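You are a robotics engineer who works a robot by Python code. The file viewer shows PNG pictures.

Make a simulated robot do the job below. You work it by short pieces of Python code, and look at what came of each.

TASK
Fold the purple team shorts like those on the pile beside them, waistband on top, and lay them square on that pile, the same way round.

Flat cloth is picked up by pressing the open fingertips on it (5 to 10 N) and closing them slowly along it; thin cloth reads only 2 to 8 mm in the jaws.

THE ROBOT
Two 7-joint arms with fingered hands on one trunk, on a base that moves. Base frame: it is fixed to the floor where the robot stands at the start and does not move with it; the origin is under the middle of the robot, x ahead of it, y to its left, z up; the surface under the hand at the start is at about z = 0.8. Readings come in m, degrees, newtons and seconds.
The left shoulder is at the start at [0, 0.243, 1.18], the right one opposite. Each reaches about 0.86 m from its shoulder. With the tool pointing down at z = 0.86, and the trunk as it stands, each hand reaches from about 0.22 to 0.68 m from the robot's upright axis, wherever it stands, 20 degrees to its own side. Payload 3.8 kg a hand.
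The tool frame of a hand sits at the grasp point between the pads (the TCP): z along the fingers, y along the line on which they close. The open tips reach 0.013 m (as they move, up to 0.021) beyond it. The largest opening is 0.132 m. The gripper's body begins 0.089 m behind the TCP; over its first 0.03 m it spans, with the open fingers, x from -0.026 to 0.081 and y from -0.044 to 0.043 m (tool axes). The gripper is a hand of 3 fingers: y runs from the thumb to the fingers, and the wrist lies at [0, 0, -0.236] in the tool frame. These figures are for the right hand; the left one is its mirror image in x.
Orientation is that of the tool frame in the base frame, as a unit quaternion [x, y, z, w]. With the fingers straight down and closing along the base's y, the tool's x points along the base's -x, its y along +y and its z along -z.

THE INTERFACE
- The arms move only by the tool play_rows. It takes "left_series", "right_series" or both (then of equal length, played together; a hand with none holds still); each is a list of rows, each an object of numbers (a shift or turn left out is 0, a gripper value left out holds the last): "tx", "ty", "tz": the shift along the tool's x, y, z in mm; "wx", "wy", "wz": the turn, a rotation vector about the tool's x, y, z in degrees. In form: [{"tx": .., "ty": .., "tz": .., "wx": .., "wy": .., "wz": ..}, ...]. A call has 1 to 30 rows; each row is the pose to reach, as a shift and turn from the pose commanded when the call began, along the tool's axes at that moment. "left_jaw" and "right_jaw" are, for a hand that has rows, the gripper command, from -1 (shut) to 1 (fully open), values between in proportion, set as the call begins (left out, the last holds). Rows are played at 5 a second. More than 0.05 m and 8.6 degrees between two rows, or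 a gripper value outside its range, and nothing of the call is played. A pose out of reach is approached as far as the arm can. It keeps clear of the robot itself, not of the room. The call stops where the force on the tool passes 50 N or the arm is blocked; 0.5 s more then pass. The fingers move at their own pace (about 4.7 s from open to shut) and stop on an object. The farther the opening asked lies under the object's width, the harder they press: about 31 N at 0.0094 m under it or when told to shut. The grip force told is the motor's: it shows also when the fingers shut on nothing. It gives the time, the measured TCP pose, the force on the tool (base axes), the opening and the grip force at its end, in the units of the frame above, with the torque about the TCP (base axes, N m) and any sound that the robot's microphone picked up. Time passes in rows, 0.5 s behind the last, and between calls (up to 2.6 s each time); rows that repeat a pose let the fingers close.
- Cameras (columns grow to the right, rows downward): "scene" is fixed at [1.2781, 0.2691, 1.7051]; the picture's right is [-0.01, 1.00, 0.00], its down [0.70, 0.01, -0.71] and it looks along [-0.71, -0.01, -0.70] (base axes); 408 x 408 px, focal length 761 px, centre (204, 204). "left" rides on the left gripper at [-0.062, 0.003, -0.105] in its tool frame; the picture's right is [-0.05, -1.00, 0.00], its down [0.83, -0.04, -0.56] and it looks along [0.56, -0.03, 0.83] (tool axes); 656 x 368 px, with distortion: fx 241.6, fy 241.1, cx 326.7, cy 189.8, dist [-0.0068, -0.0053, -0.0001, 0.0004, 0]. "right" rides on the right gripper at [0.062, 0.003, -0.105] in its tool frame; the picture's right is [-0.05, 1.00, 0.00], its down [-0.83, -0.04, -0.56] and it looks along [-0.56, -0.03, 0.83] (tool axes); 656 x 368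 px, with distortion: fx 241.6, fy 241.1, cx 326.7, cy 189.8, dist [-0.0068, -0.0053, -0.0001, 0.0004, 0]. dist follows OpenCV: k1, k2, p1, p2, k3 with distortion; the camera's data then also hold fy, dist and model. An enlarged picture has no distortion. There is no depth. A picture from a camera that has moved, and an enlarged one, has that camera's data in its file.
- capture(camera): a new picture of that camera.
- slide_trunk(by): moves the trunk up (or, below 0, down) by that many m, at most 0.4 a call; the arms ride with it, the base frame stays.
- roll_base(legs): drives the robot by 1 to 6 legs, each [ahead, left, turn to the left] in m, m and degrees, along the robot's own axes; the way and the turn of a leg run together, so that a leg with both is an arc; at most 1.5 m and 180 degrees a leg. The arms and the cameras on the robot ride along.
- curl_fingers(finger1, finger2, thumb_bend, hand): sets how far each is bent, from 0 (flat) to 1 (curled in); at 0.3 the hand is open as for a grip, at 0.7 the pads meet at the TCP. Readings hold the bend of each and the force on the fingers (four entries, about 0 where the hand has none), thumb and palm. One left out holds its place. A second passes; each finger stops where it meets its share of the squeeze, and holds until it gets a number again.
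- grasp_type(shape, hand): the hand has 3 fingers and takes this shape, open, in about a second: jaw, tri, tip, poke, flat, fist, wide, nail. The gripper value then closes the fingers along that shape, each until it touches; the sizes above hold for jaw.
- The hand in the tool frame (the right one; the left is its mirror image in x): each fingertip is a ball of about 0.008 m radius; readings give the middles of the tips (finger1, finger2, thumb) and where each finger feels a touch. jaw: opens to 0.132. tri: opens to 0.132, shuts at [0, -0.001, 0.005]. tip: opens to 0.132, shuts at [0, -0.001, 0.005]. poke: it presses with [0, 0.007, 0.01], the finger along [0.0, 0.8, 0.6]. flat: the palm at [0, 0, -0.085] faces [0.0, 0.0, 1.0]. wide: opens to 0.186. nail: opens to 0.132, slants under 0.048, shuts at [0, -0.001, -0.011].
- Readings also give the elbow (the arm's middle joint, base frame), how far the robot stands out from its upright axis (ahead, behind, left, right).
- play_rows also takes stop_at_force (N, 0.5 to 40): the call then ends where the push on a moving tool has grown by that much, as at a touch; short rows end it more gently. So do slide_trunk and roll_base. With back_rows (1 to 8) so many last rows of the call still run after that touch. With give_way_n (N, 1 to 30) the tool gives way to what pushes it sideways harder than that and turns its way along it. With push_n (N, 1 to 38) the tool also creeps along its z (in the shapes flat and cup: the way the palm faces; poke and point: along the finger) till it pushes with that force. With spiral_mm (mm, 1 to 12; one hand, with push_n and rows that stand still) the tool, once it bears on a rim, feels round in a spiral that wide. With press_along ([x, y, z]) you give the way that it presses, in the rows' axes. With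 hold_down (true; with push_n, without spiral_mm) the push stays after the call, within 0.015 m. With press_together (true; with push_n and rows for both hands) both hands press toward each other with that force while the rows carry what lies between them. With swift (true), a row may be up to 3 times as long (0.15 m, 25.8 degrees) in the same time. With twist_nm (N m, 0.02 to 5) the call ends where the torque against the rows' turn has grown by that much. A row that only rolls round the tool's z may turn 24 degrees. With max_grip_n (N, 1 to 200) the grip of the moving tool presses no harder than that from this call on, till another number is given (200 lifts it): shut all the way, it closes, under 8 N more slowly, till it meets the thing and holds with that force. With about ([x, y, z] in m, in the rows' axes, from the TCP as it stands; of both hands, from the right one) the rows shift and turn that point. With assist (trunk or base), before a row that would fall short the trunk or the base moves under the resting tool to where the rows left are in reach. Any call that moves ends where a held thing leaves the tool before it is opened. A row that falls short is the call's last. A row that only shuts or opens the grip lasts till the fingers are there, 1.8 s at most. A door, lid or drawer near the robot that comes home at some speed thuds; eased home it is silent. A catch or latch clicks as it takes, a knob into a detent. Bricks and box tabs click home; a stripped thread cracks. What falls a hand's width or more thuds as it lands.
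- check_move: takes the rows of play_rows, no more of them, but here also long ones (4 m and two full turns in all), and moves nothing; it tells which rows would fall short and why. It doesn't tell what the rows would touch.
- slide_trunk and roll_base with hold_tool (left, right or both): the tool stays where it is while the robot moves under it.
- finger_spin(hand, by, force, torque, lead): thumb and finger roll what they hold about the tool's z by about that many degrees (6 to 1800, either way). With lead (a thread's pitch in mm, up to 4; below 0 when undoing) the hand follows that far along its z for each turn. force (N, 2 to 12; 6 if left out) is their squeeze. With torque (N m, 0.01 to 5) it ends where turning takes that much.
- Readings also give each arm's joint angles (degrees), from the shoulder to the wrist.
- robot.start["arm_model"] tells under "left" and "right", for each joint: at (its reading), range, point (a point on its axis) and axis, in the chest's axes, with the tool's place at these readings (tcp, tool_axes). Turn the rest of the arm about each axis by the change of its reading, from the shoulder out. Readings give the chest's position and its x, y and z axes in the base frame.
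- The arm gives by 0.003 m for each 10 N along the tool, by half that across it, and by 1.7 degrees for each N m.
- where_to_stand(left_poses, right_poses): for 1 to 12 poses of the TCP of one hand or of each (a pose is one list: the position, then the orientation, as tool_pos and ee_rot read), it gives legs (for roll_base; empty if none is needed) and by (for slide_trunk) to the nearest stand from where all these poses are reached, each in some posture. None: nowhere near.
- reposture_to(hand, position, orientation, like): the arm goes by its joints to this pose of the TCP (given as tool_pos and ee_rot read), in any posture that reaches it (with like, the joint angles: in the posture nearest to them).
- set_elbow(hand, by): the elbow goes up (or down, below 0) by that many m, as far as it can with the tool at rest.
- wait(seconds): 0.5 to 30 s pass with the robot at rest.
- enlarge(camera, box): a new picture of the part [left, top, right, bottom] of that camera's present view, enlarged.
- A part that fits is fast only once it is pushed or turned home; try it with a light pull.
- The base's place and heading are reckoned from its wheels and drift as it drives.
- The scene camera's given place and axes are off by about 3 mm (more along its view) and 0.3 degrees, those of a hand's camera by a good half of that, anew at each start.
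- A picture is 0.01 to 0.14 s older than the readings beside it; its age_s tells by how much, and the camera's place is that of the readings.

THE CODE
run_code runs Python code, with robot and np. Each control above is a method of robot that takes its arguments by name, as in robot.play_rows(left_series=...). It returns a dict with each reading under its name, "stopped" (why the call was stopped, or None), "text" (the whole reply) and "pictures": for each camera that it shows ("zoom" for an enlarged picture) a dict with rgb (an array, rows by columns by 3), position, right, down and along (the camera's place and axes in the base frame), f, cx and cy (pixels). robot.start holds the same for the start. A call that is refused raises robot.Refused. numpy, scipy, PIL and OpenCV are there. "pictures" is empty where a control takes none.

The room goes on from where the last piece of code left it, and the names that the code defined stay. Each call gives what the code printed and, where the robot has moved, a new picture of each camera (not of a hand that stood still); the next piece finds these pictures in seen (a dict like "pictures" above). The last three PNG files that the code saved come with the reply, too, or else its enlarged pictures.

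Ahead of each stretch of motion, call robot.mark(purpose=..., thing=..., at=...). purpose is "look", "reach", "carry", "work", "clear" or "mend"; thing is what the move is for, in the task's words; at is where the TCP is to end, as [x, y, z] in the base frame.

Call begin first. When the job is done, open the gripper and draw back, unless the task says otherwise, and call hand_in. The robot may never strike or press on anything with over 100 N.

Request:
begin()

```text
The code runs in /workdir/runs/start0.
clock: 0.0
left_tool_pos: [0.3737, 0.4909, 1.0669]
left_ee_rot: [-0.004, 1.0, 0.0, 0.003]
left_contact_force: [0.0, 0.0, 0.0]
left_moment: [0.0, 0.0, 0.0]
left_finger_gap: 0.1319
left_finger_force: 0.0
left_shape: jaw
left_bend: [0.3, 0.3, 0.3]
left_finger forces: [0.0, 0.0, 0.1, 0.1, 0.0, 0.0]
left_fingertips: [[-0.012, 0.0739, 0.0046], [0.012, 0.0743, 0.0049], [-0.0003, -0.075, 0.0036]]
left_joint angles: [-12.8, 127.5, 9.9, 94.6, -54.1, 75.0, -83.5]
left_elbow: [0.079, 0.4978, 1.3619]
right_tool_pos: [0.373, 0.0148, 0.9982]
right_ee_rot: [0.003, 1.0, -0.003, -0.001]
right_contact_force: [0.0, 0.0, 0.0]
right_moment: [0.0, 0.0, 0.0]
right_finger_gap: 0.1319
right_finger_force: 0.1
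right_shape: jaw
right_bend: [0.3, 0.3, 0.3]
right_finger forces: [0.0, 0.0, 0.1, 0.0, 0.0, 0.0]
right_fingertips: [[0.0118, 0.0737, 0.0056], [-0.0125, 0.0736, 0.0047], [0.0, -0.0756, 0.0041]]
right_joint angles: [102.2, 34.9, -76.4, 103.9, 98.4, -86.7, 0.4]
right_elbow: [0.344, -0.281, 1.249]
trunk travel left (down, up): [-0.479, 0.003]
robot x, y, heading: [0.0032, -0.004, 0.1]
stands out: [0.46, 0.28, 0.57, 0.33]
chest position: [-0.0152, -0.0002, 1.1817]
chest axes: [[0.9909, 0.0, -0.1343], [0.0, 1.0, 0.0], [0.1343, 0.0, 0.9909]]
at 0 s; pictures: scene, right, left
```

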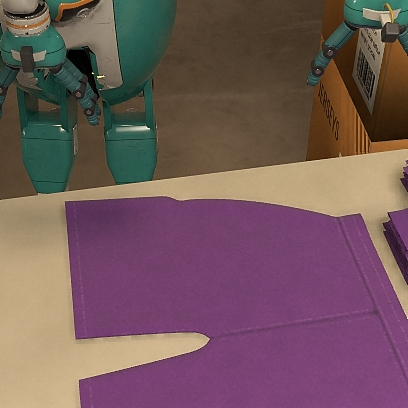

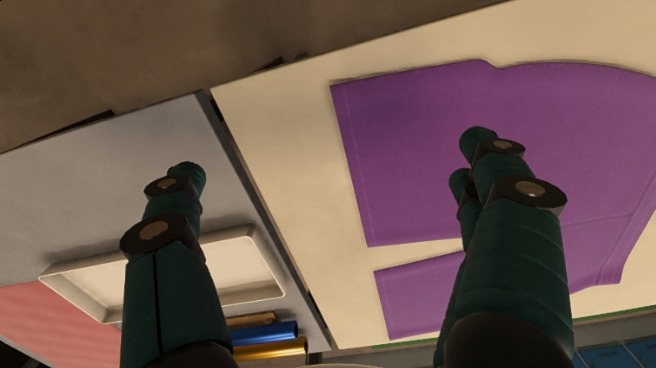

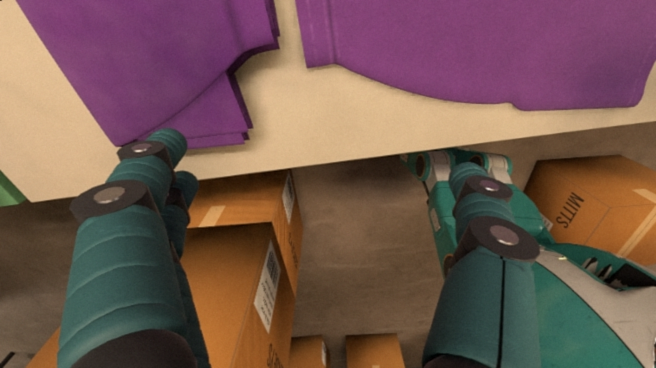

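```python
import numpy as np, cv2
from PIL import Image
s=robot.start
print(s.keys())
for k,p in s['pictures'].items():
    print(k,{a:(b if a!='rgb' else b.shape) for a,b in p.items()})
    Image.fromarray(p['rgb']).resize((p['rgb'].shape[1]*2,p['rgb'].shape[0]*2),Image.LANCZOS).save(k+'0.png')
print(s['arm_model'])
print(s['text'])
```

```text
dict_keys(['stopped', 'text', 'clock', 'left_tool_pos', 'left_ee_rot', 'left_contact_force', 'left_moment', 'left_finger_gap', 'left_finger_force', 'left_shape', 'left_bend', 'left_finger forces', 'left_fingertips', 'left_joint angles', 'left_elbow', 'right_tool_pos', 'right_ee_rot', 'right_contact_force', 'right_moment', 'right_finger_gap', 'right_finger_force', 'right_shape', 'right_bend', 'right_finger forces', 'right_fingertips', 'right_joint angles', 'right_elbow', 'trunk travel left (down, up)', 'robot x, y, heading', 'stands out', 'chest position', 'chest axes', 'pictures', 'arm_model'])
scene {'position': array([1.2781, 0.2691, 1.7051]), 'right': array([-0.0123,  0.9999,  0.    ]), 'down': array([ 0.7003,  0.0086, -0.7138]), 'along': array([-0.7137, -0.0088, -0.7004]), 'f': 761.3, 'cx': 204.0, 'cy': 204.0, 'age_s': 0.078, 'rgb': (408, 408, 3)}
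right {'position': array([0.312 , 0.0207, 1.1038]), 'right': array([ 0.0593,  0.9983, -0.0042]), 'down': array([ 0.8313, -0.0471,  0.5539]), 'along': array([ 0.5527, -0.0363, -0.8326]), 'f': 241.6, 'cx': 326.7, 'cy': 189.8, 'fy': 241.1, 'dist': array([-0.0068, -0.0053, -0.0001,  0.0004,  0.    ]), 'model': 'radial', 'age_s': 0.028, 'rgb': (368, 656, 3)}
left {'position': array([0.435 , 0.495 , 1.1721]), 'right': array([ 5.960e-02, -9.982e-01, -2.000e-04]), 'down': array([-0.8322, -0.0498,  0.5521]), 'along': array([-0.5511, -0.0327, -0.8338]), 'f': 241.6, 'cx': 326.7, 'cy': 189.8, 'fy': 241.1, 'dist': array([-0.0068, -0.0053, -0.0001,  0.0004,  0.    ]), 'model': 'radial', 'age_s': 0.026, 'rgb': (368, 656, 3)}
{'left': {'at': [-12.78, 127.53, 9.89, 94.56, -54.11, 74.98, -83.48], 'range': [[-66.0, 170.0], [-23.0, 147.0], [-147.0, 147.0], [2.0, 144.0], [-164.0, 164.0], [-115.0, 115.0], [-172.0, 172.0]], 'point': [[0.02, 0.1739, 0.0], [0.0155, 0.2428, 0.0005], [0.0229, 0.3197, 0.0586], [0.0697, 0.4981, 0.192], [0.1684, 0.5117, 0.1978], [0.3681, 0.4911, 0.1728], [0.3758, 0.491, 0.1183]], 'axis': [[0.0, -0.9553, -0.2955], [0.9752, 0.0654, -0.2113], [-0.0769, -0.7956, -0.6009], [-0.0368, 0.6046, -0.7957], [-0.9871, 0.1022, 0.1234], [0.1047, 0.9944, 0.0139], [-0.1388, 0.0008, 0.9903]], 'slides': [False, False, False, False, False, False, False], 'tcp': [0.4009, 0.4909, -0.0613], 'tool_axes': [[-0.9903, -0.008, -0.1388], [-0.0078, 1.0, -0.0019], [0.1388, -0.0008, -0.9903]]}, 'right': {'at': [102.21, 34.89, -76.35, 103.93, 98.35, -86.72, 0.44], 'range': [[-66.0, 170.0], [-23.0, 147.0], [-147.0, 147.0], [2.0, 144.0], [-164.0, 164.0], [-115.0, 115.0], [-172.0, 172.0]], 'point': [[0.02, -0.1739, 0.0], [0.0399, -0.2356, 0.0236], [0.13, -0.2579, 0.0509], [0.3472, -0.2813, 0.1148], [0.3764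, -0.186, 0.1171], [0.3779, 0.016, 0.1046], [0.3853, 0.0157, 0.0501]], 'axis': [[0.0, -0.9553, 0.2955], [0.2115, -0.2888, -0.9337], [0.9311, -0.2309, 0.2824], [-0.2757, 0.0614, 0.9593], [0.0077, 0.9981, -0.0617], [0.9911, 0.0006, 0.1334], [0.1334, -0.005, -0.9911]], 'slides': [False, False, False, False, False, False, False], 'tcp': [0.4094, 0.0148, -0.1296], 'tool_axes': [[-0.991, 0.007, -0.1334], [0.0076, 1.0, -0.004], [0.1334, -0.005, -0.9911]]}}
clock: 0.0
left_tool_pos: [0.3737, 0.4909, 1.0669]
left_ee_rot: [-0.004, 1.0, 0.0, 0.003]
left_contact_force: [0.0, 0.0, 0.0]
left_moment: [0.0, 0.0, 0.0]
left_finger_gap: 0.1319
left_finger_force: 0.0
left_shape: jaw
left_bend: [0.3, 0.3, 0.3]
left_finger forces: [0.0, 0.0, 0.1, 0.1, 0.0, 0.0]
left_fingertips: [[-0.012, 0.0739, 0.0046], [0.012, 0.0743, 0.0049], [-0.0003, -0.075, 0.0036]]
left_joint angles: [-12.8, 127.5, 9.9, 94.6, -54.1, 75.0, -83.5]
left_elbow: [0.079, 0.4978, 1.3619]
right_tool_pos: [0.373, 0.0148, 0.9982]
right_ee_rot: [0.003, 1.0, -0.003, -0.001]
right_contact_force: [0.0, 0.0, 0.0]
right_moment: [0.0, 0.0, 0.0]
right_finger_gap: 0.1319
right_finger_force: 0.1
right_shape: jaw
right_bend: [0.3, 0.3, 0.3]
right_finger forces: [0.0, 0.0, 0.1, 0.0, 0.0, 0.0]
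right_fingertips: [[0.0118, 0.0737, 0.0056], [-0.0125, 0.0736, 0.0047], [0.0, -0.0756, 0.0041]]
right_joint angles: [102.2, 34.9, -76.4, 103.9, 98.4, -86.7, 0.4]
right_elbow: [0.344, -0.281, 1.249]
trunk travel left (down, up): [-0.479, 0.003]
robot x, y, heading: [0.0032, -0.004, 0.1]
stands out: [0.46, 0.28, 0.57, 0.33]
chest position: [-0.0152, -0.0002, 1.1817]
chest axes: [[0.9909, 0.0, -0.1343], [0.0, 1.0, 0.0], [0.1343, 0.0, 0.9909]]
at 0 s; pictures: scene0.png, right0.png, left0.png
```

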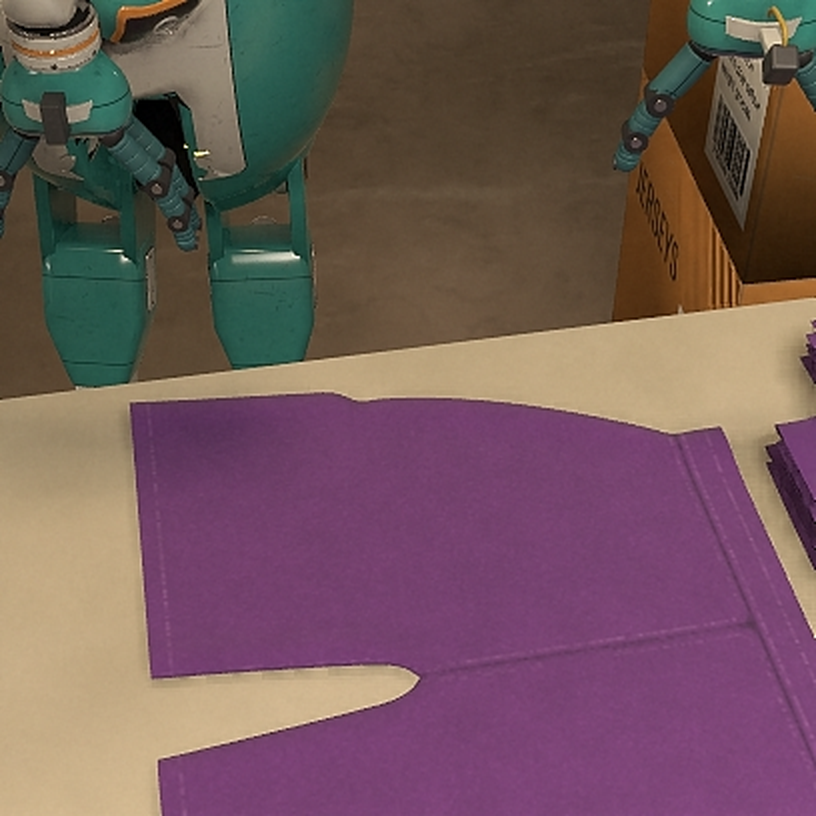

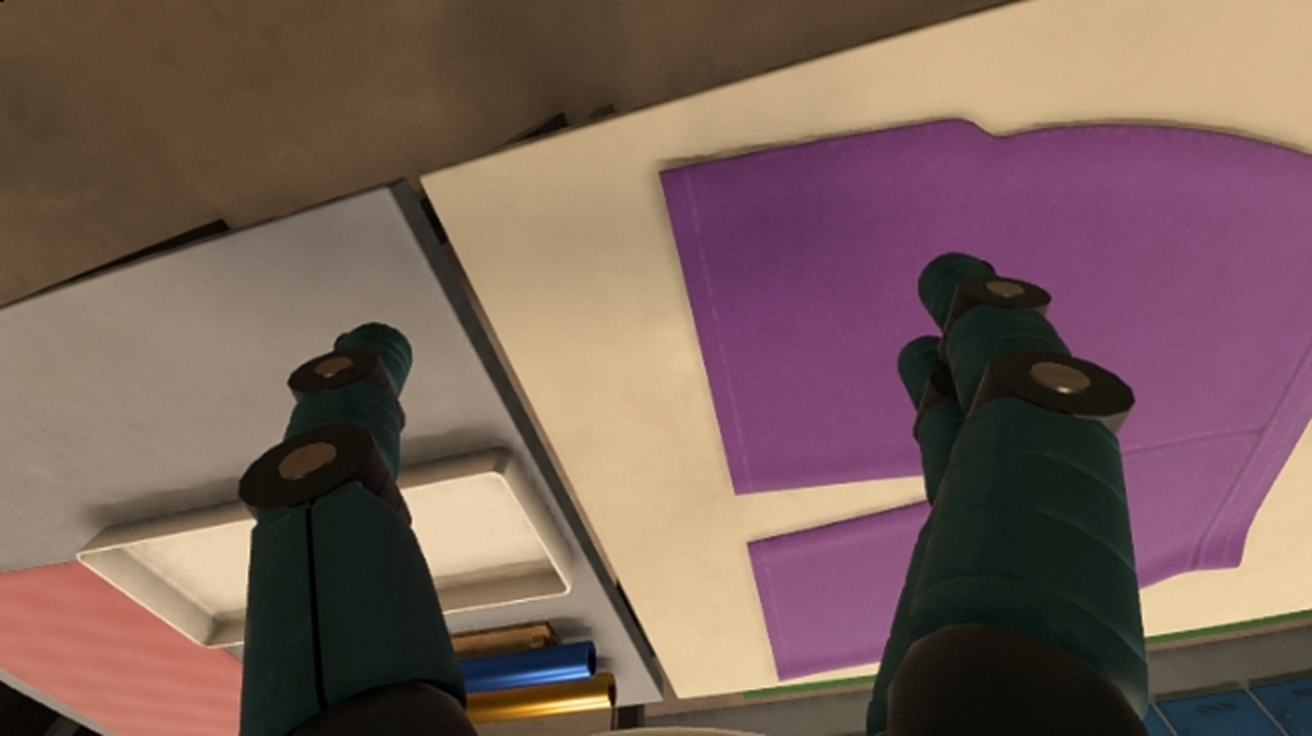

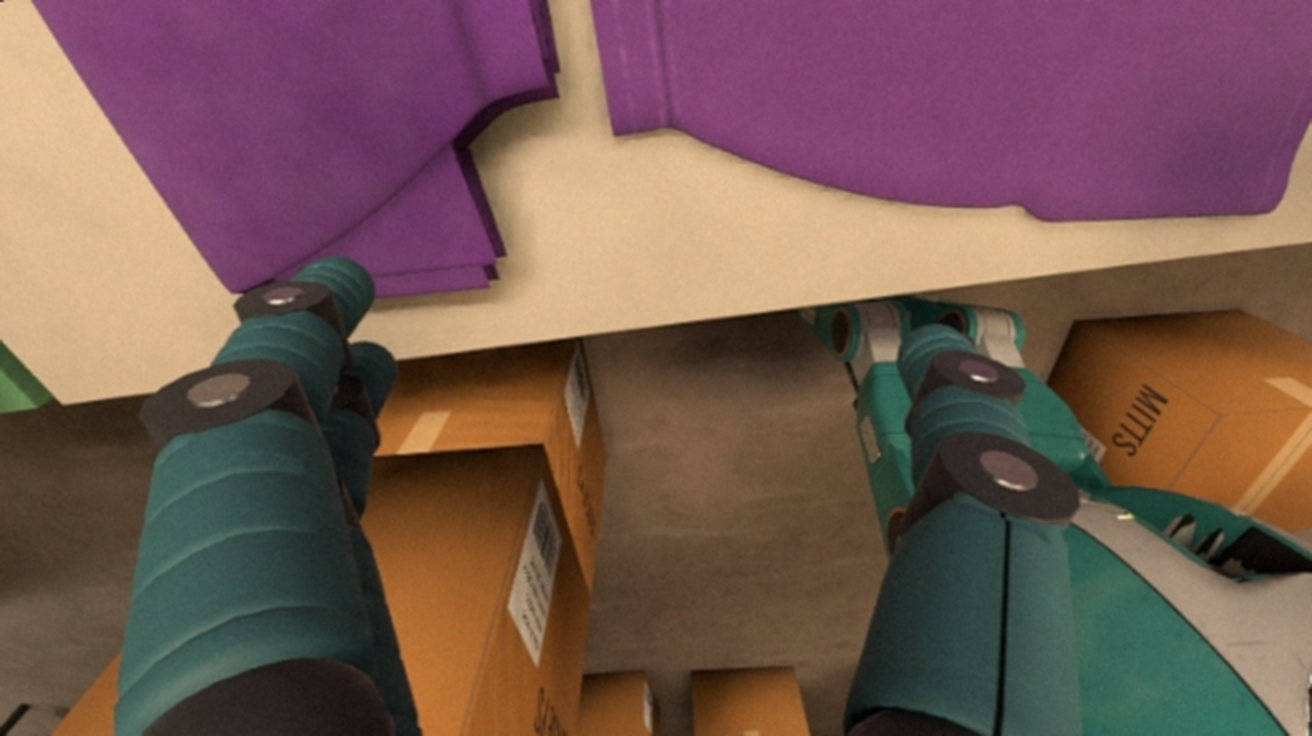

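```python
from scipy.spatial.transform import Rotation as Rot
def ray(p,u,v):
    if 'dist' in p and p.get('dist') is not None:
        K=np.array([[p['f'],0,p['cx']],[0,p.get('fy',p['f']),p['cy']],[0,0,1]])
        xy=cv2.undistortPoints(np.array([[[u,v]]],float),K,np.array(p['dist'],float))[0,0]
    else: xy=((u-p['cx'])/p['f'],(v-p['cy'])/p['f'])
    d=np.array(p['along'])+xy[0]*np.array(p['right'])+xy[1]*np.array(p['down'])
    return np.array(p['position']),d/np.linalg.norm(d)
def onz(p,u,v,z):
    o,d=ray(p,u,v); return o+d*(z-o[2])/d[2]
def tri(*obs):
    A=np.zeros((3,3));b=np.zeros(3);rs=[]
    for p,u,v in obs:
        o,d=ray(p,u,v);M=np.eye(3)-np.outer(d,d);A+=M;b+=M@o;rs.append((o,M))
    X=np.linalg.solve(A,b)
    return X,[round(float(np.linalg.norm(M@(X-o))),4) for o,M in rs]
def proj(p,P):
    P=np.asarray(P,float)-p['position']
    x=P@p['right'];y=P@p['down'];z=P@p['along']
    bad=z<0.01
    z=np.where(bad,1,z)
    x=x/z;y=y/z
    if 'dist' in p and p.get('dist') is not None:
        k1,k2,p1,p2,k3=p['dist'];r2=x*x+y*y
        bad=bad|(r2>3.5)
        k=1+k1*r2+k2*r2*r2
        x,y=x*k+2*p1*x*y+p2*(r2+2*x*x),y*k+p1*(r2+2*y*y)+2*p2*x*y
    u=p['cx']+p['f']*x;v=p['cy']+p.get('fy',p['f'])*y
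    return np.where(bad,-1e3,u),np.where(bad,-1e3,v)
def ortho(p,z,xr=(0.2,1.0),yr=(-0.2,0.95),res=0.001,grid=True):
    # image: up = +x, left = +y
    xs=np.arange(xr[1],xr[0],-res);ys=np.arange(yr[1],yr[0],-res)
    Y,X=np.meshgrid(ys,xs)
    u,v=proj(p,np.stack([X,Y,np.full_like(X,z)],-1))
    im=cv2.remap(np.ascontiguousarray(p['rgb']),u.astype(np.float32),v.astype(np.float32),cv2.INTER_CUBIC)
    if grid:
        o=im.copy()
        for x in np.arange(np.ceil(xr[0]*10)/10,xr[1],0.1):
            r=int(round((xr[1]-x)/res));cv2.line(o,(0,r),(im.shape[1],r),(255,255,255),1);cv2.putText(im,'%.1f'%x,(2,r-2),0,0.45,(255,255,0),1);cv2.putText(o,'%.1f'%x,(2,r-2),0,0.45,(255,255,0),1)
        for y in np.arange(np.ceil(yr[0]*10)/10,yr[1],0.1):
            c=int(round((yr[1]-y)/res));cv2.line(o,(c,0),(c,im.shape[0]),(255,255,255),1);cv2.putText(im,'%.1f'%y,(c+2,12),0,0.45,(255,255,0),1);cv2.putText(o,'%.1f'%y,(c+2,12),0,0.45,(255,255,0),1)
        im=cv2.addWeighted(im,0.7,o,0.3,0)
    return im
P0=s['pictures'];S,Rr,L=P0['scene'],P0['right'],P0['left']
print(tri((S,65.5,201.5),(Rr,330,85.5),))
print(tri((S,76,339),(Rr,367.5,247),))
print(tri((S,79.5,380),(Rr,374,271),))
print(tri((S,360.5,213.5),(L,306.5,68),))
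print(tri((S,178,200.5),(Rr,500,68.5),(L,510,103)))
print(tri((S,376,312),(Rr,631,215),))
for k in P0: Image.fromarray(ortho(P0[k],0.8)).save('o_'+k+'.png')
```

```text
(array([0.36425967, 0.02241212, 0.81095186]), [0.0024, 0.0024])
(array([0.63745592, 0.07516665, 0.80263244]), [0.0026, 0.0026])
(array([0.70500757, 0.08946128, 0.80245507]), [0.002, 0.002])
(array([0.3914506 , 0.51765989, 0.81582599]), [0.0018, 0.0018])
(array([0.35869574, 0.21406566, 0.80363315]), [0.005, 0.0023, 0.0046])
(array([0.58917706, 0.51031853, 0.80359099]), [0.0054, 0.0054])
at 0 s; pictures: o_scene.png, o_right.png, o_left.png
```

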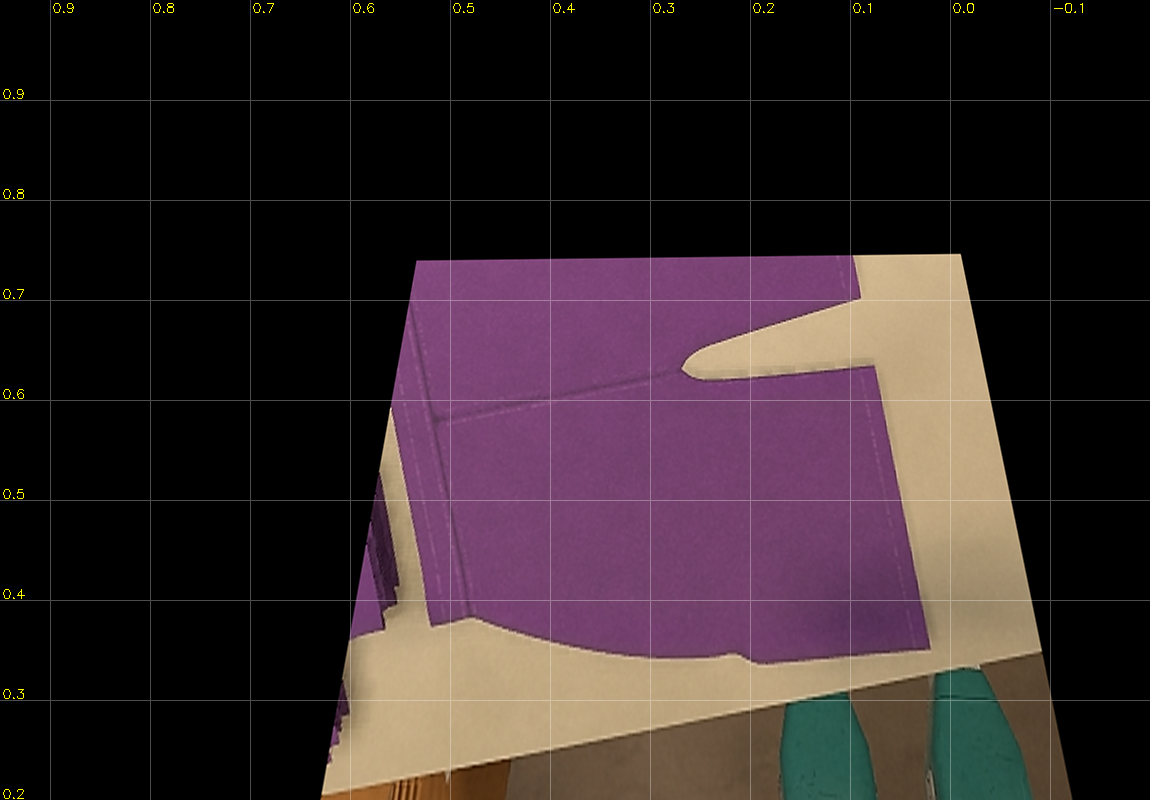

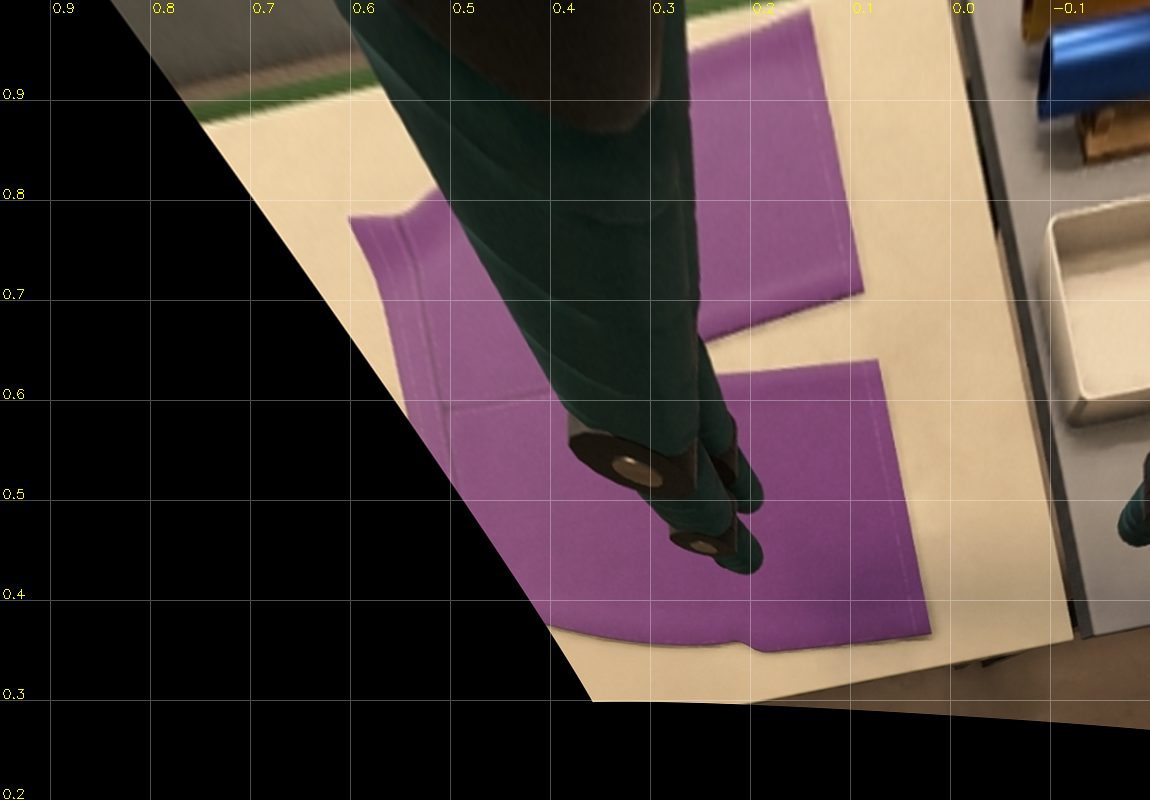

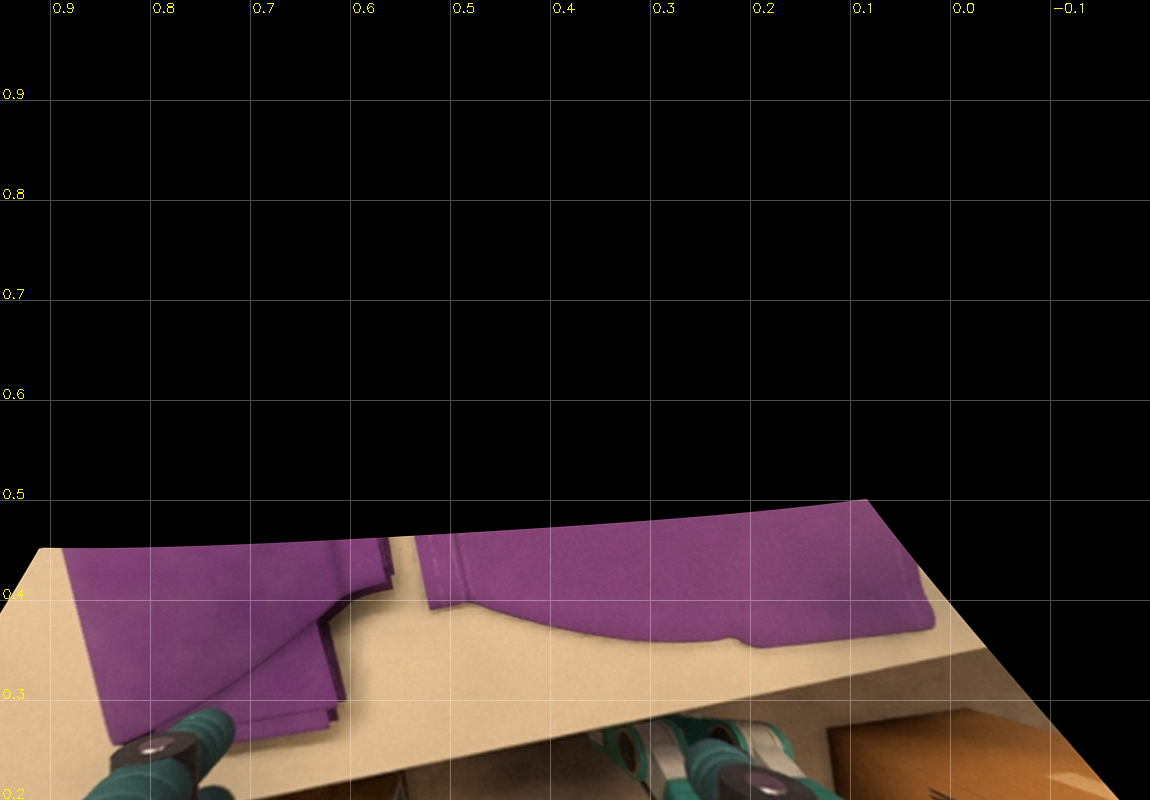

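```python
z1=robot.enlarge(camera='left',box=[0,0,330,185])
z2=robot.enlarge(camera='scene',box=[320,140,408,300])
z3=robot.enlarge(camera='left',box=[190,0,340,160])
for z in (z1,z2,z3):
    p=z['pictures']['zoom'];print({a:(b if a!='rgb' else b.shape) for a,b in p.items()})
```

```text
{'position': array([0.435 , 0.495 , 1.1721]), 'right': array([ 5.960e-02, -9.982e-01, -2.000e-04]), 'down': array([-0.8322, -0.0498,  0.5521]), 'along': array([-0.5511, -0.0327, -0.8338]), 'f': 451.0, 'cx': 649.7, 'cy': 377.4, 'age_s': 0.026, 'rgb': (373, 656, 3)}
{'position': array([1.2781, 0.2691, 1.7051]), 'right': array([-0.0123,  0.9999,  0.    ]), 'down': array([ 0.7003,  0.0086, -0.7138]), 'along': array([-0.7137, -0.0088, -0.7004]), 'f': 1941.4, 'cx': -112.2, 'cy': 163.2, 'age_s': 0.078, 'rgb': (408, 408, 3)}
{'position': array([0.435 , 0.495 , 1.1721]), 'right': array([ 5.960e-02, -9.982e-01, -2.000e-04]), 'down': array([-0.8322, -0.0498,  0.5521]), 'along': array([-0.5511, -0.0327, -0.8338]), 'f': 554.5, 'cx': 471.5, 'cy': 441.6, 'age_s': 0.026, 'rgb': (373, 656, 3)}
at 0 s; pictures: 002_zoom.png, 003_zoom.png, 004_zoom.png
```

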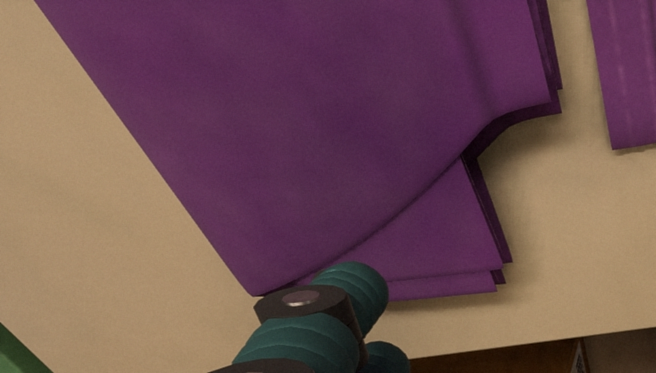

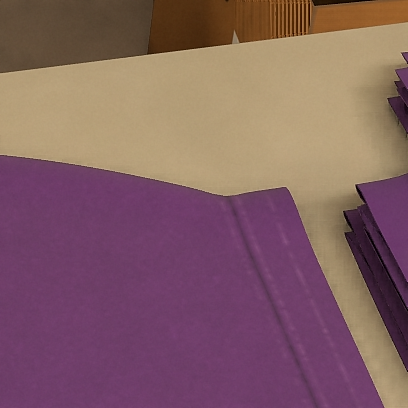

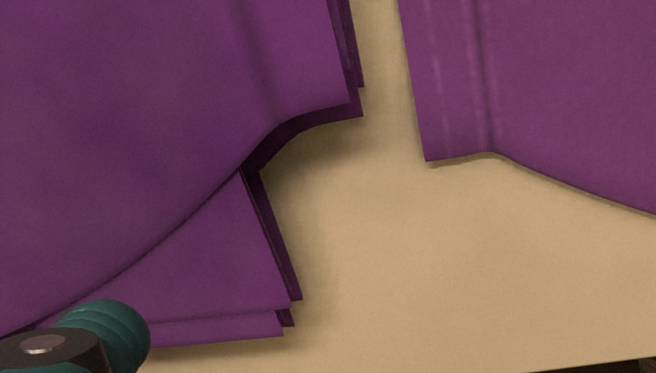

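```python
Z1,Z2,Z3=[z['pictures']['zoom'] for z in (z1,z2,z3)]
print('waist top corner',tri((Z2,356,184),(Z3,349,103)))
print('waist 2nd',tri((Z2,344,211),(Z3,362,116)))
print('waist 3rd',tri((Z2,344,233),(Z3,364,88)))
print('own waist corner',tri((Z2,288,187),(Z3,425,161)), tri((Z2,228,196),(Z3,491,152)))
z4=robot.enlarge(camera='left',box=[380,130,656,368])
z5=robot.enlarge(camera='scene',box=[0,0,210,210])
z6=robot.enlarge(camera='left',box=[100,150,400,368])
```

```text
waist top corner (array([0.41912536, 0.5530811 , 0.84754844]), [0.0024, 0.0024])
waist 2nd (array([0.4117862 , 0.55209597, 0.81568733]), [0.0025, 0.0025])
waist 3rd (array([0.42480542, 0.5513152 , 0.80901086]), [0.0026, 0.0026])
own waist corner (array([0.39153839, 0.51794108, 0.81637641]), [0.0014, 0.0014]) (array([0.39780461, 0.47957631, 0.81347751]), [0.0022, 0.0022])
at 0 s; pictures: 005_zoom.png, 006_zoom.png, 007_zoom.png
```

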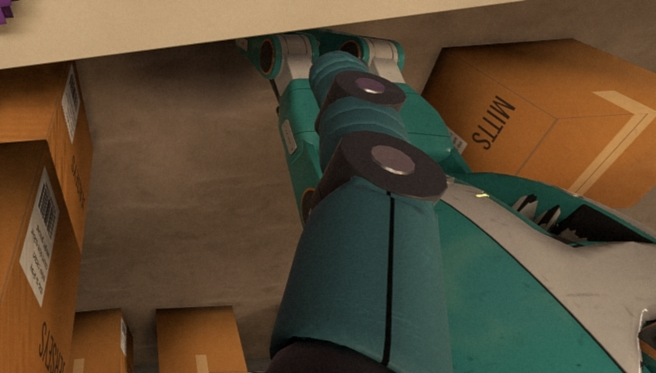

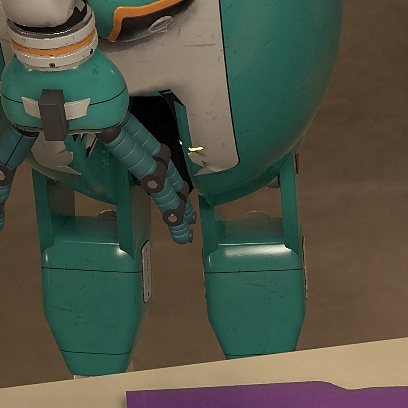

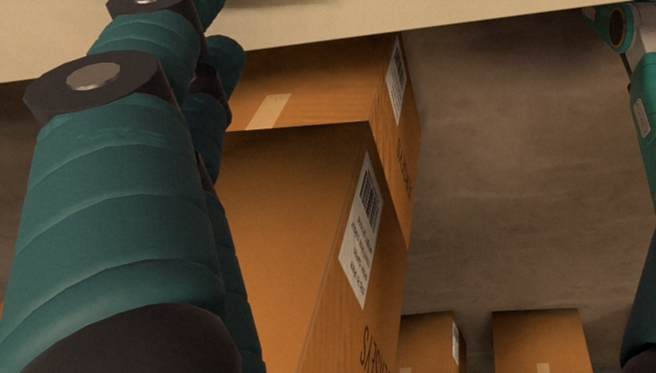

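```python
a=ortho(S,0.0,xr=(-1.4,0.4),yr=(-0.6,1.0),res=0.003);b=ortho(L,0.0,xr=(-1.4,0.4),yr=(-0.6,1.0),res=0.003)
Image.fromarray(np.hstack([a,b])).save('floor.png')
TH=np.radians(11.0)
U=np.array([np.cos(TH),np.sin(TH),0]);V=np.array([-np.sin(TH),np.cos(TH),0]);Zv=np.array([0,0,1.])
def W(u,v,z): return u*U+v*V+z*Zv
def uv(P): return np.array([np.dot(P,U),np.dot(P,V),P[2]])
Rdown=Rot.from_quat([0,1,0,0])
def ori(yaw=0,tilt=0):
    # yaw about z (deg, base), tilt>0: fingers point away along U
    return Rot.from_rotvec(-V*np.radians(tilt))*Rot.from_euler('z',yaw,degrees=True)*Rdown
print(ori(11,30).as_matrix())
for u in (0.7,0.8,0.9,0.96):
  for tilt in (0,20,40):
    pr=list(W(u,0.0,0.82))+list(ori(11,tilt).as_quat())
    r=robot.where_to_stand(right_poses=[pr])
    print(u,tilt,{k:v for k,v in r.items() if k not in('pictures','text','stopped')})
print(r['text'])
```

```text
[[-8.50114078e-01 -1.90808995e-01  4.90813592e-01]
 [-1.65245437e-01  9.81627183e-01  9.54044977e-02]
 [-5.00000000e-01  1.38777878e-17 -8.66025404e-01]]
0.7 0 {'legs': [[0.15, 0.15, 0.0]], 'by': -0.1}
0.7 20 {'legs': [[0.075, 0.15, 0.0]], 'by': -0.1}
0.7 40 {'legs': [[0.075, 0.075, 0.0]], 'by': -0.1}
0.8 0 {'legs': [[0.15, 0.15, 0.0], [0.0, 0.0, 30.0]], 'by': -0.1}
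0.8 20 {'legs': [[0.15, 0.225, 0.0]], 'by': -0.1}
0.8 40 {'legs': [[0.075, 0.075, 0.0], [0.0, 0.0, 15.0]], 'by': -0.1}
0.9 0 {'legs': [[0.15, 0.15, 0.0], [0.0, 0.0, 60.0]], 'by': -0.1}
0.9 20 {'legs': [[0.15, 0.15, 0.0], [0.0, 0.0, 30.0]], 'by': -0.1}
0.9 40 {'legs': [[0.15, 0.15, 0.0], [0.0, 0.0, 15.0]], 'by': -0.1}
0.96 0 {'legs': [[0.15, 0.15, 0.0], [0.0, 0.0, 60.0]], 'by': -0.1}
0.96 20 {'legs': [[0.15, 0.15, 0.0], [0.0, 0.0, 60.0]], 'by': -0.1}
0.96 40 {'legs': [[0.15, 0.15, 0.0], [0.0, 0.0, 30.0]], 'by': -0.1}
legs: [[0.15, 0.15, 0.0], [0.0, 0.0, 30.0]]
by: -0.1
at 0 s; pictures: scene, floor.png
```

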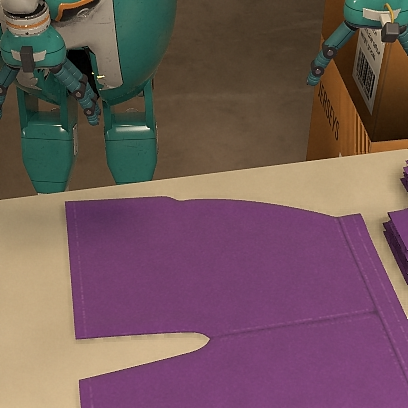

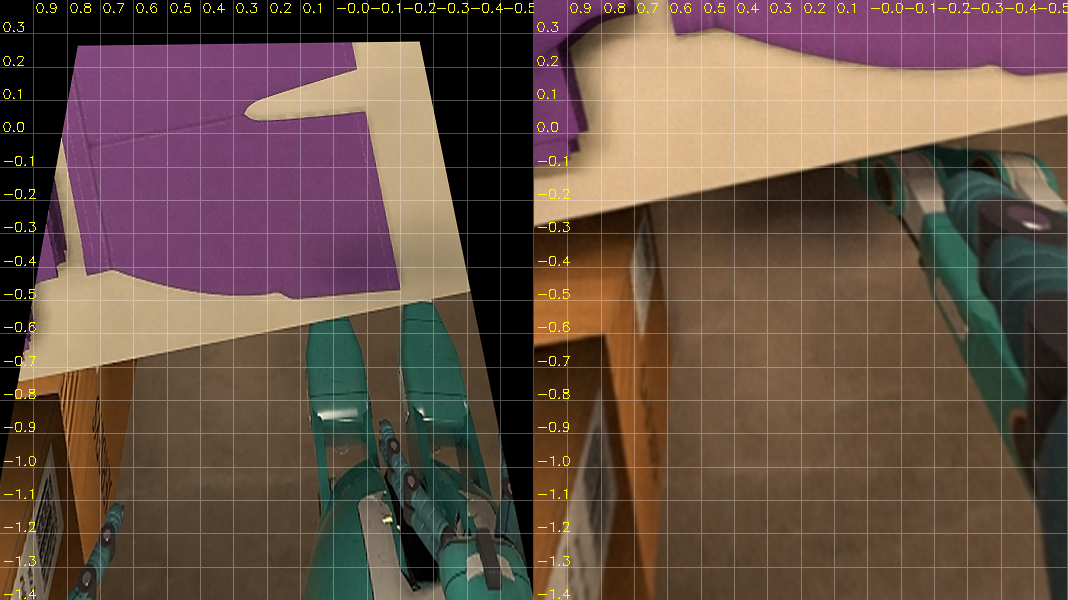

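```python
ST=dict(s)
def pose(h,st=None):
    st=st or ST
    return np.array(st[h+'_tool_pos']),Rot.from_quat(st[h+'_ee_rot'])
def row(p0,R0,p,R):
    t=R0.inv().apply(np.array(p)-p0)*1000;w=np.degrees((R0.inv()*R).as_rotvec())
    return dict(tx=float(t[0]),ty=float(t[1]),tz=float(t[2]),wx=float(w[0]),wy=float(w[1]),wz=float(w[2]))
p0,R0=pose('right')
for tilt in (0,25,45):
  for x in (0.6,0.66,0.72,0.78,0.84,0.9):
    R=Rot.from_euler('y',-tilt,degrees=True)*Rdown
    r=robot.check_move(right_series=[row(p0,R0,[x,-0.24,0.82],R)])
    print(tilt,x,r['text'])
```

```text
0 0.6 every row is in reach
right fingertips at the last pose, as now bent (base frame): [[0.588, -0.166, 0.815], [0.612, -0.166, 0.815], [0.6, -0.315, 0.816]]
0 0.66 right hand would fall short: row 1 (row 1: the arm is stretched; short by 0.033 m and 0.0 degrees; the last pose is in reach with the trunk moved by -0.1 m; with assist the robot looks for a place from which the rows are in reach)
right fingertips at the last pose, as now bent (base frame): [[0.648, -0.166, 0.815], [0.672, -0.166, 0.815], [0.66, -0.315, 0.816]]
0 0.72 right hand would fall short: row 1 (row 1: the arm is stretched; short by 0.106 m and 0.0 degrees; the last pose is in reach with the trunk moved by -0.15 m; with assist the robot looks for a place from which the rows are in reach)
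right fingertips at the last pose, as now bent (base frame): [[0.708, -0.166, 0.815], [0.732, -0.166, 0.815], [0.72, -0.315, 0.816]]
0 0.78 right hand would fall short: row 1 (row 1: the arm is stretched; short by 0.176 m and 0.0 degrees; no clear posture reaches the last pose from here; it does with the base 0.1 m ahead and 0.0 to the left and the trunk moved by -0.3; with assist the robot looks for a place from which the rows are in reach)
right fingertips at the last pose, as now bent (base frame): [[0.768, -0.166, 0.815], [0.792, -0.166, 0.815], [0.78, -0.315, 0.816]]
0 0.84 right hand would fall short: row 1 (row 1: the arm is stretched; short by 0.242 m and 0.0 degrees; no clear posture reaches the last pose from here; it does with the base 0.2 m ahead and 0.0 to the left and the trunk moved by -0.15; with assist the robot looks for a place from which the rows are in reach)
right fingertips at the last pose, as now bent (base frame): [[0.828, -0.166, 0.815], [0.852, -0.166, 0.815], [0.84, -0.315, 0.816]]
0 0.9 right hand would fall short: row 1 (row 1: the arm is stretched; short by 0.307 m and 0.0 degrees; no clear posture reaches the last pose from here; it does with the base 0.3 m ahead and 0.0 to the left and the trunk moved by -0.15; with assist the robot looks for a place from which the rows are in reach)
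right fingertips at the last pose, as now bent (base frame): [[0.888, -0.166, 0.815], [0.912, -0.166, 0.815], [0.9, -0.315, 0.816]]
25 0.6 every row is in reach
right fingertips at the last pose, as now bent (base frame): [[0.591, -0.166, 0.81], [0.613, -0.166, 0.821], [0.601, -0.315, 0.816]]
25 0.66 every row is in reach
right fingertips at the last pose, as now bent (base frame): [[0.651, -0.166, 0.81], [0.673, -0.166, 0.821], [0.661, -0.315, 0.816]]
25 0.72 every row is in reach
right fingertips at the last pose, as now bent (base frame): [[0.711, -0.166, 0.811], [0.733, -0.166, 0.821], [0.721, -0.315, 0.816]]
25 0.78 right hand would fall short: row 1 (row 1: the arm is stretched; short by 0.072 m and 3.0 degrees; the last pose is in reach with the trunk moved by -0.05 m; with assist the robot looks for a place from which the rows are in reach)
right fingertips at the last pose, as now bent (base frame): [[0.771, -0.166, 0.811], [0.793, -0.166, 0.821], [0.781, -0.315, 0.816]]
25 0.84 right hand would fall short: row 1 (row 1: the arm is stretched; short by 0.153 m and 7.0 degrees; no clear posture reaches the last pose from here; it does with the base 0.1 m ahead and 0.0 to the left and the trunk moved by -0.15; with assist the robot looks for a place from which the rows are in reach)
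right fingertips at the last pose, as now bent (base frame): [[0.831, -0.166, 0.811], [0.853, -0.166, 0.821], [0.841, -0.315, 0.816]]
25 0.9 right hand would fall short: row 1 (row 1: the arm is stretched; short by 0.23 m and 10.0 degrees; no clear posture reaches the last pose from here; it does with the base 0.2 m ahead and 0.0 to the left and the trunk moved by -0.15; with assist the robot looks for a place from which the rows are in reach)
right fingertips at the last pose, as now bent (base frame): [[0.891, -0.166, 0.811], [0.913, -0.166, 0.821], [0.901, -0.315, 0.817]]
45 0.6 every row is in reach
right fingertips at the last pose, as now bent (base frame): [[0.595, -0.166, 0.808], [0.612, -0.166, 0.825], [0.603, -0.315, 0.817]]
45 0.66 every row is in reach
right fingertips at the last pose, as now bent (base frame): [[0.655, -0.166, 0.808], [0.672, -0.166, 0.825], [0.663, -0.315, 0.817]]
45 0.72 every row is in reach
right fingertips at the last pose, as now bent (base frame): [[0.715, -0.166, 0.808], [0.732, -0.166, 0.825], [0.723, -0.315, 0.817]]
45 0.78 every row is in reach
right fingertips at the last pose, as now bent (base frame): [[0.775, -0.166, 0.808], [0.792, -0.166, 0.825], [0.783, -0.315, 0.817]]
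45 0.84 right hand would fall short: row 1 (row 1: the arm is stretched; short by 0.078 m and 6.0 degrees; the last pose is in reach with the trunk moved by -0.15 m; with assist the robot looks for a place from which the rows are in reach)
right fingertips at the last pose, as now bent (base frame): [[0.835, -0.166, 0.808], [0.852, -0.166, 0.825], [0.843, -0.315, 0.817]]
45 0.9 right hand would fall short: row 1 (row 1: the arm is stretched; short by 0.159 m and 11.0 degrees; the last pose is in reach with the trunk moved by -0.25 m; with assist the robot looks for a place from which the rows are in reach)
right fingertips at the last pose, as now bent (base frame): [[0.895, -0.166, 0.808], [0.912, -0.166, 0.825], [0.903, -0.315, 0.817]]
at 0 s; pictures: scene
```

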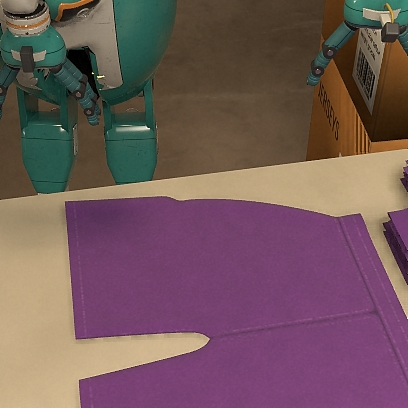

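```python
def PP(u,v,z,yaw=11,tilt=0): return list(map(float,list(W(u,v,z))+list(ori(yaw,tilt).as_quat())))
def wts(l=None,r=None):
    kw={}
    if l: kw['left_poses']=l
    if r: kw['right_poses']=r
    x=robot.where_to_stand(**kw); return x.get('legs'),x.get('by')
for u in (1.0,1.1,1.2): print(u,wts(r=[PP(u,0,0.82,11,20)]))
for tilt in (0,15,25,35,45):
  for ur in (0.88,0.92,0.96):
    print(tilt,ur,wts([PP(0.85,0.40,0.82,11,tilt)],[PP(ur,0.0,0.82,11,tilt)]))
zt=0.811
for n,p,u_,v_ in (('near hem out',S,65.5,201.5),('near hem out',Rr,330,85.5),('near hem in',S,76,339),('near hem in',Rr,367.5,247),('far hem in',S,79.5,380),('far hem in',Rr,374,271),('far hem out',Rr,389,340),('far waist',Rr,620,283),('near waist',S,360.5,213.5),('near waist',L,306.5,68),('crotch',S,210,339),('seam top',S,376,312),('edge',S,0,199),('edge',S,408,149),('edge',Rr,210,88),('edge',L,32,202),('far edge',Rr,338,349)):
    print(n,uv(onz(p,u_,v_,zt)).round(3))
def ony(p,u,v,y):
    o,d=ray(p,u,v); return o+d*(y-o[1])/d[1]
for px in ((272,222),(291,170),(303,232),(297,290)): print(px,ony(L,*px,0.61).round(3),onz(L,*px,0).round(3))
```

```text
1.0 ([[0.15, 0.15, 0.0], [0.0, 0.0, 60.0]], -0.1)
1.1 ([[1.125, 0.675, 0.0]], 0.0)
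1.2 ([[1.125, 0.675, 0.0]], 0.0)
0 0.88 ([[1.125, 0.675, 0.0], [0.0, 0.0, 15.0]], 0.0)
0 0.92 ([[1.125, 0.675, 0.0], [0.0, 0.0, 15.0]], 0.0)
0 0.96 ([[1.125, 0.675, 0.0], [0.0, 0.0, 15.0]], 0.0)
15 0.88 ([[0.15, 0.3, 0.0]], -0.1)
15 0.92 ([[0.15, 0.3, 0.0], [0.0, 0.0, 15.0]], -0.1)
15 0.96 ([[1.125, 0.675, 0.0], [0.0, 0.0, 30.0]], 0.0)
25 0.88 ([[0.15, 0.225, 0.0], [0.0, 0.0, 15.0]], -0.1)
25 0.92 ([[0.15, 0.3, 0.0], [0.0, 0.0, 15.0]], -0.1)
25 0.96 ([[0.15, 0.3, 0.0], [0.0, 0.0, 15.0]], -0.1)
35 0.88 ([[0.225, 0.225, 0.0], [0.0, 0.0, 15.0]], 0.0)
35 0.92 ([[0.15, 0.225, 0.0], [0.0, 0.0, 15.0]], -0.1)
35 0.96 ([[0.15, 0.3, 0.0], [0.0, 0.0, 15.0]], -0.1)
45 0.88 ([[0.15, 0.225, 0.0]], -0.1)
45 0.92 ([[0.15, 0.15, 0.0], [0.0, 0.0, 15.0]], -0.1)
45 0.96 ([[0.15, 0.3, 0.0], [0.0, 0.0, 15.0]], -0.1)
near hem out [ 0.362 -0.045  0.811]
near hem out [ 0.362 -0.05   0.811]
near hem in [ 0.646 -0.045  0.811]
near hem in [ 0.631 -0.05   0.811]
far hem in [ 0.715 -0.044  0.811]
far hem in [ 0.698 -0.048  0.811]
far hem out [ 0.974 -0.05   0.811]
far waist [0.863 0.427 0.811]
near waist [0.478 0.434 0.811]
near waist [0.483 0.436 0.811]
crotch [0.68  0.143 0.811]
seam top [0.677 0.391 0.811]
edge [ 0.336 -0.154  0.811]
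edge [0.336 0.572 0.811]
edge [ 0.33  -0.183  0.811]
edge [0.331 0.995 0.811]
far edge [ 0.991 -0.185  0.811]
(272, 222) [0.019 0.61  0.704] [-0.607  0.783  0.   ]
(291, 170) [-0.04   0.61   0.322] [-0.22   0.654  0.   ]
(303, 232) [-0.994  0.61  -0.327] [-0.682  0.585  0.   ]
(297, 290) [-1.061  0.61   0.174] [-1.321  0.63   0.   ]
at 0 s; pictures: scene
```

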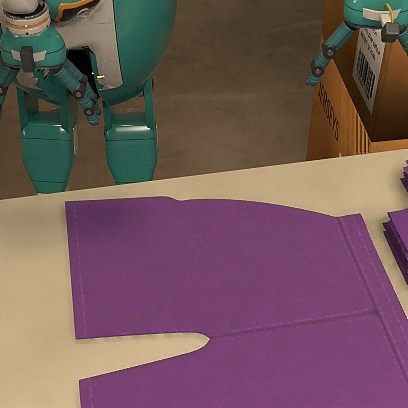

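```python
import re
p0,R0=pose('right')
for tilt in (0,12):
  out=[]
  for x in np.arange(0.61,0.85,0.01):
    R=Rot.from_euler('y',-tilt,degrees=True)*Rdown
    t=robot.check_move(right_series=[row(p0,R0,[x,-0.24,0.82],R)])['text']
    m=re.search(r'in reach with the trunk moved by (\S+)',t)
    out.append((round(x,2),'ok' if 'every row' in t else (m.group(1) if m else 'X')))
  print(tilt,out)
Z4,Z5=z4['pictures']['zoom'],z5['pictures']['zoom']
print('glint',tri((Z5,195,150),(Z4,482,196)))
print('thigh label',tri((Z5,305,285),(Z4,289,135)))
print('hip disc',tri((Z5,298,165),(Z4,306,200)))
z7=robot.enlarge(camera='left',box=[480,220,656,368])
```

```text
0 [(np.float64(0.61), 'ok'), (np.float64(0.62), 'ok'), (np.float64(0.63), 'ok'), (np.float64(0.64), '-0.05'), (np.float64(0.65), '-0.1'), (np.float64(0.66), '-0.1'), (np.float64(0.67), '-0.15'), (np.float64(0.68), '-0.05'), (np.float64(0.69), '-0.1'), (np.float64(0.7), '-0.1'), (np.float64(0.71), '-0.1'), (np.float64(0.72), '-0.15'), (np.float64(0.73), '-0.25'), (np.float64(0.74), 'X'), (np.float64(0.75), 'X'), (np.float64(0.76), 'X'), (np.float64(0.77), 'X'), (np.float64(0.78), 'X'), (np.float64(0.79), 'X'), (np.float64(0.8), 'X'), (np.float64(0.81), 'X'), (np.float64(0.82), 'X'), (np.float64(0.83), 'X'), (np.float64(0.84), 'X')]
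12 [(np.float64(0.61), 'ok'), (np.float64(0.62), 'ok'), (np.float64(0.63), 'ok'), (np.float64(0.64), 'ok'), (np.float64(0.65), 'ok'), (np.float64(0.66), 'ok'), (np.float64(0.67), 'ok'), (np.float64(0.68), 'ok'), (np.float64(0.69), '-0.1'), (np.float64(0.7), '-0.1'), (np.float64(0.71), '-0.1'), (np.float64(0.72), '-0.15'), (np.float64(0.73), '-0.05'), (np.float64(0.74), '-0.1'), (np.float64(0.75), '-0.1'), (np.float64(0.76), '-0.1'), (np.float64(0.77), '-0.15'), (np.float64(0.78), '-0.25'), (np.float64(0.79), 'X'), (np.float64(0.8), 'X'), (np.float64(0.81), 'X'), (np.float64(0.82), 'X'), (np.float64(0.83), 'X'), (np.float64(0.84), 'X')]
glint (array([0.12924852, 0.06639845, 0.89518684]), [0.003, 0.003])
thigh label (array([-0.00873563,  0.14841507,  0.62187071]), [0.0031, 0.0031])
hip disc (array([-0.063399  ,  0.14436626,  0.74293346]), [0.0014, 0.0014])
at 0 s; pictures: scene, 107_zoom.png
```

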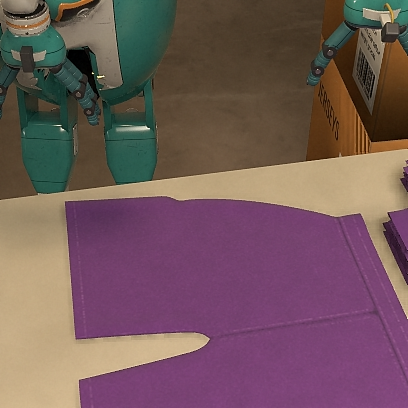

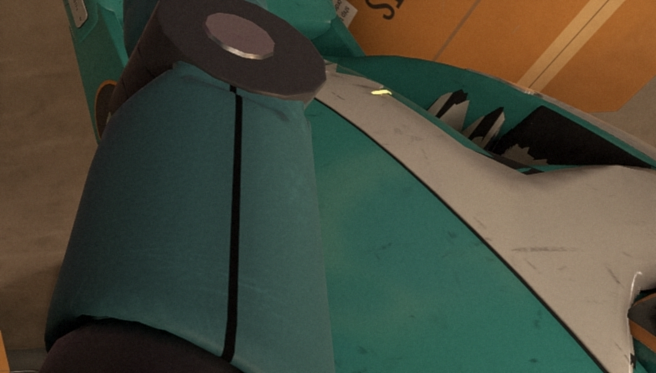

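```python
def upd(r):
    global ST
    for k,v in r.items():
        if k not in('pictures','text'): ST[k]=v
    return r
def base():
    b=ST['robot x, y, heading']; return np.array(b,float)
def leg_to(u,v,hd):
    b=base(); d=W(u,v,0)[:2]-b[:2]; th=np.radians(hd-b[2]); a=-(np.radians(b[2])+th/2)
    k=np.sinc(th/2/np.pi)
    return [float((np.cos(a)*d[0]-np.sin(a)*d[1])/k),float((np.sin(a)*d[0]+np.cos(a)*d[1])/k),float(hd-b[2])]
lg=leg_to(0.20,0.225,22);print(lg)
robot.mark(purpose='reach',thing='far edge of the purple team shorts',at=[float(x) for x in W(0.975,-0.01,0.825)])
r=upd(robot.roll_base(legs=[lg]));print(r['text'])
b=base();print(uv(np.array([b[0],b[1],0])))
```

```text
[0.19903163678870167, 0.23076675838570798, 21.9]
clock: 2.5
left_tool_pos: [0.3262, 0.8656, 1.0662]
left_ee_rot: [-0.188, 0.982, -0.001, 0.002]
left_contact_force: [-0.4, 0.0, 0.1]
left_moment: [0.01, -0.08, 0.0]
left_finger_gap: 0.1319
left_finger_force: 0.1
left_shape: jaw
left_bend: [0.3, 0.3, 0.3]
left_finger forces: [0.0, 0.0, 0.0, 0.1, 0.1, 0.0]
left_fingertips: [[-0.012, 0.0739, 0.0046], [0.012, 0.0743, 0.0049], [-0.0003, -0.075, 0.0036]]
left_joint angles: [-12.8, 127.5, 9.9, 94.5, -54.1, 75.0, -83.5]
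left_elbow: [0.0492, 0.7652, 1.362]
right_tool_pos: [0.4977, 0.4212, 0.9977]
right_ee_rot: [-0.18, 0.984, -0.004, 0.0]
right_contact_force: [0.1, 0.2, 0.2]
right_moment: [-0.02, 0.02, 0.0]
right_finger_gap: 0.1319
right_finger_force: 0.0
right_shape: jaw
right_bend: [0.3, 0.3, 0.3]
right_finger forces: [0.0, 0.0, 0.1, 0.1, 0.0, 0.1]
right_fingertips: [[0.0118, 0.0737, 0.0056], [-0.0125, 0.0736, 0.0047], [0.0, -0.0756, 0.0041]]
right_joint angles: [102.2, 34.8, -76.4, 103.9, 98.4, -86.8, 0.4]
right_elbow: [0.5778, 0.134, 1.2488]
trunk travel left (down, up): [-0.479, 0.003]
robot x, y, heading: [0.1553, 0.2708, 21.4]
stands out: [0.46, 0.28, 0.57, 0.33]
chest position: [0.1414, 0.2674, 1.1816]
chest axes: [[0.9236, 0.3587, -0.135], [-0.3621, 0.9321, -0.001], [0.1255, 0.0498, 0.9908]]
[0.20411778 0.236192   0.        ]
at 2 s; pictures: scene, right, left
```

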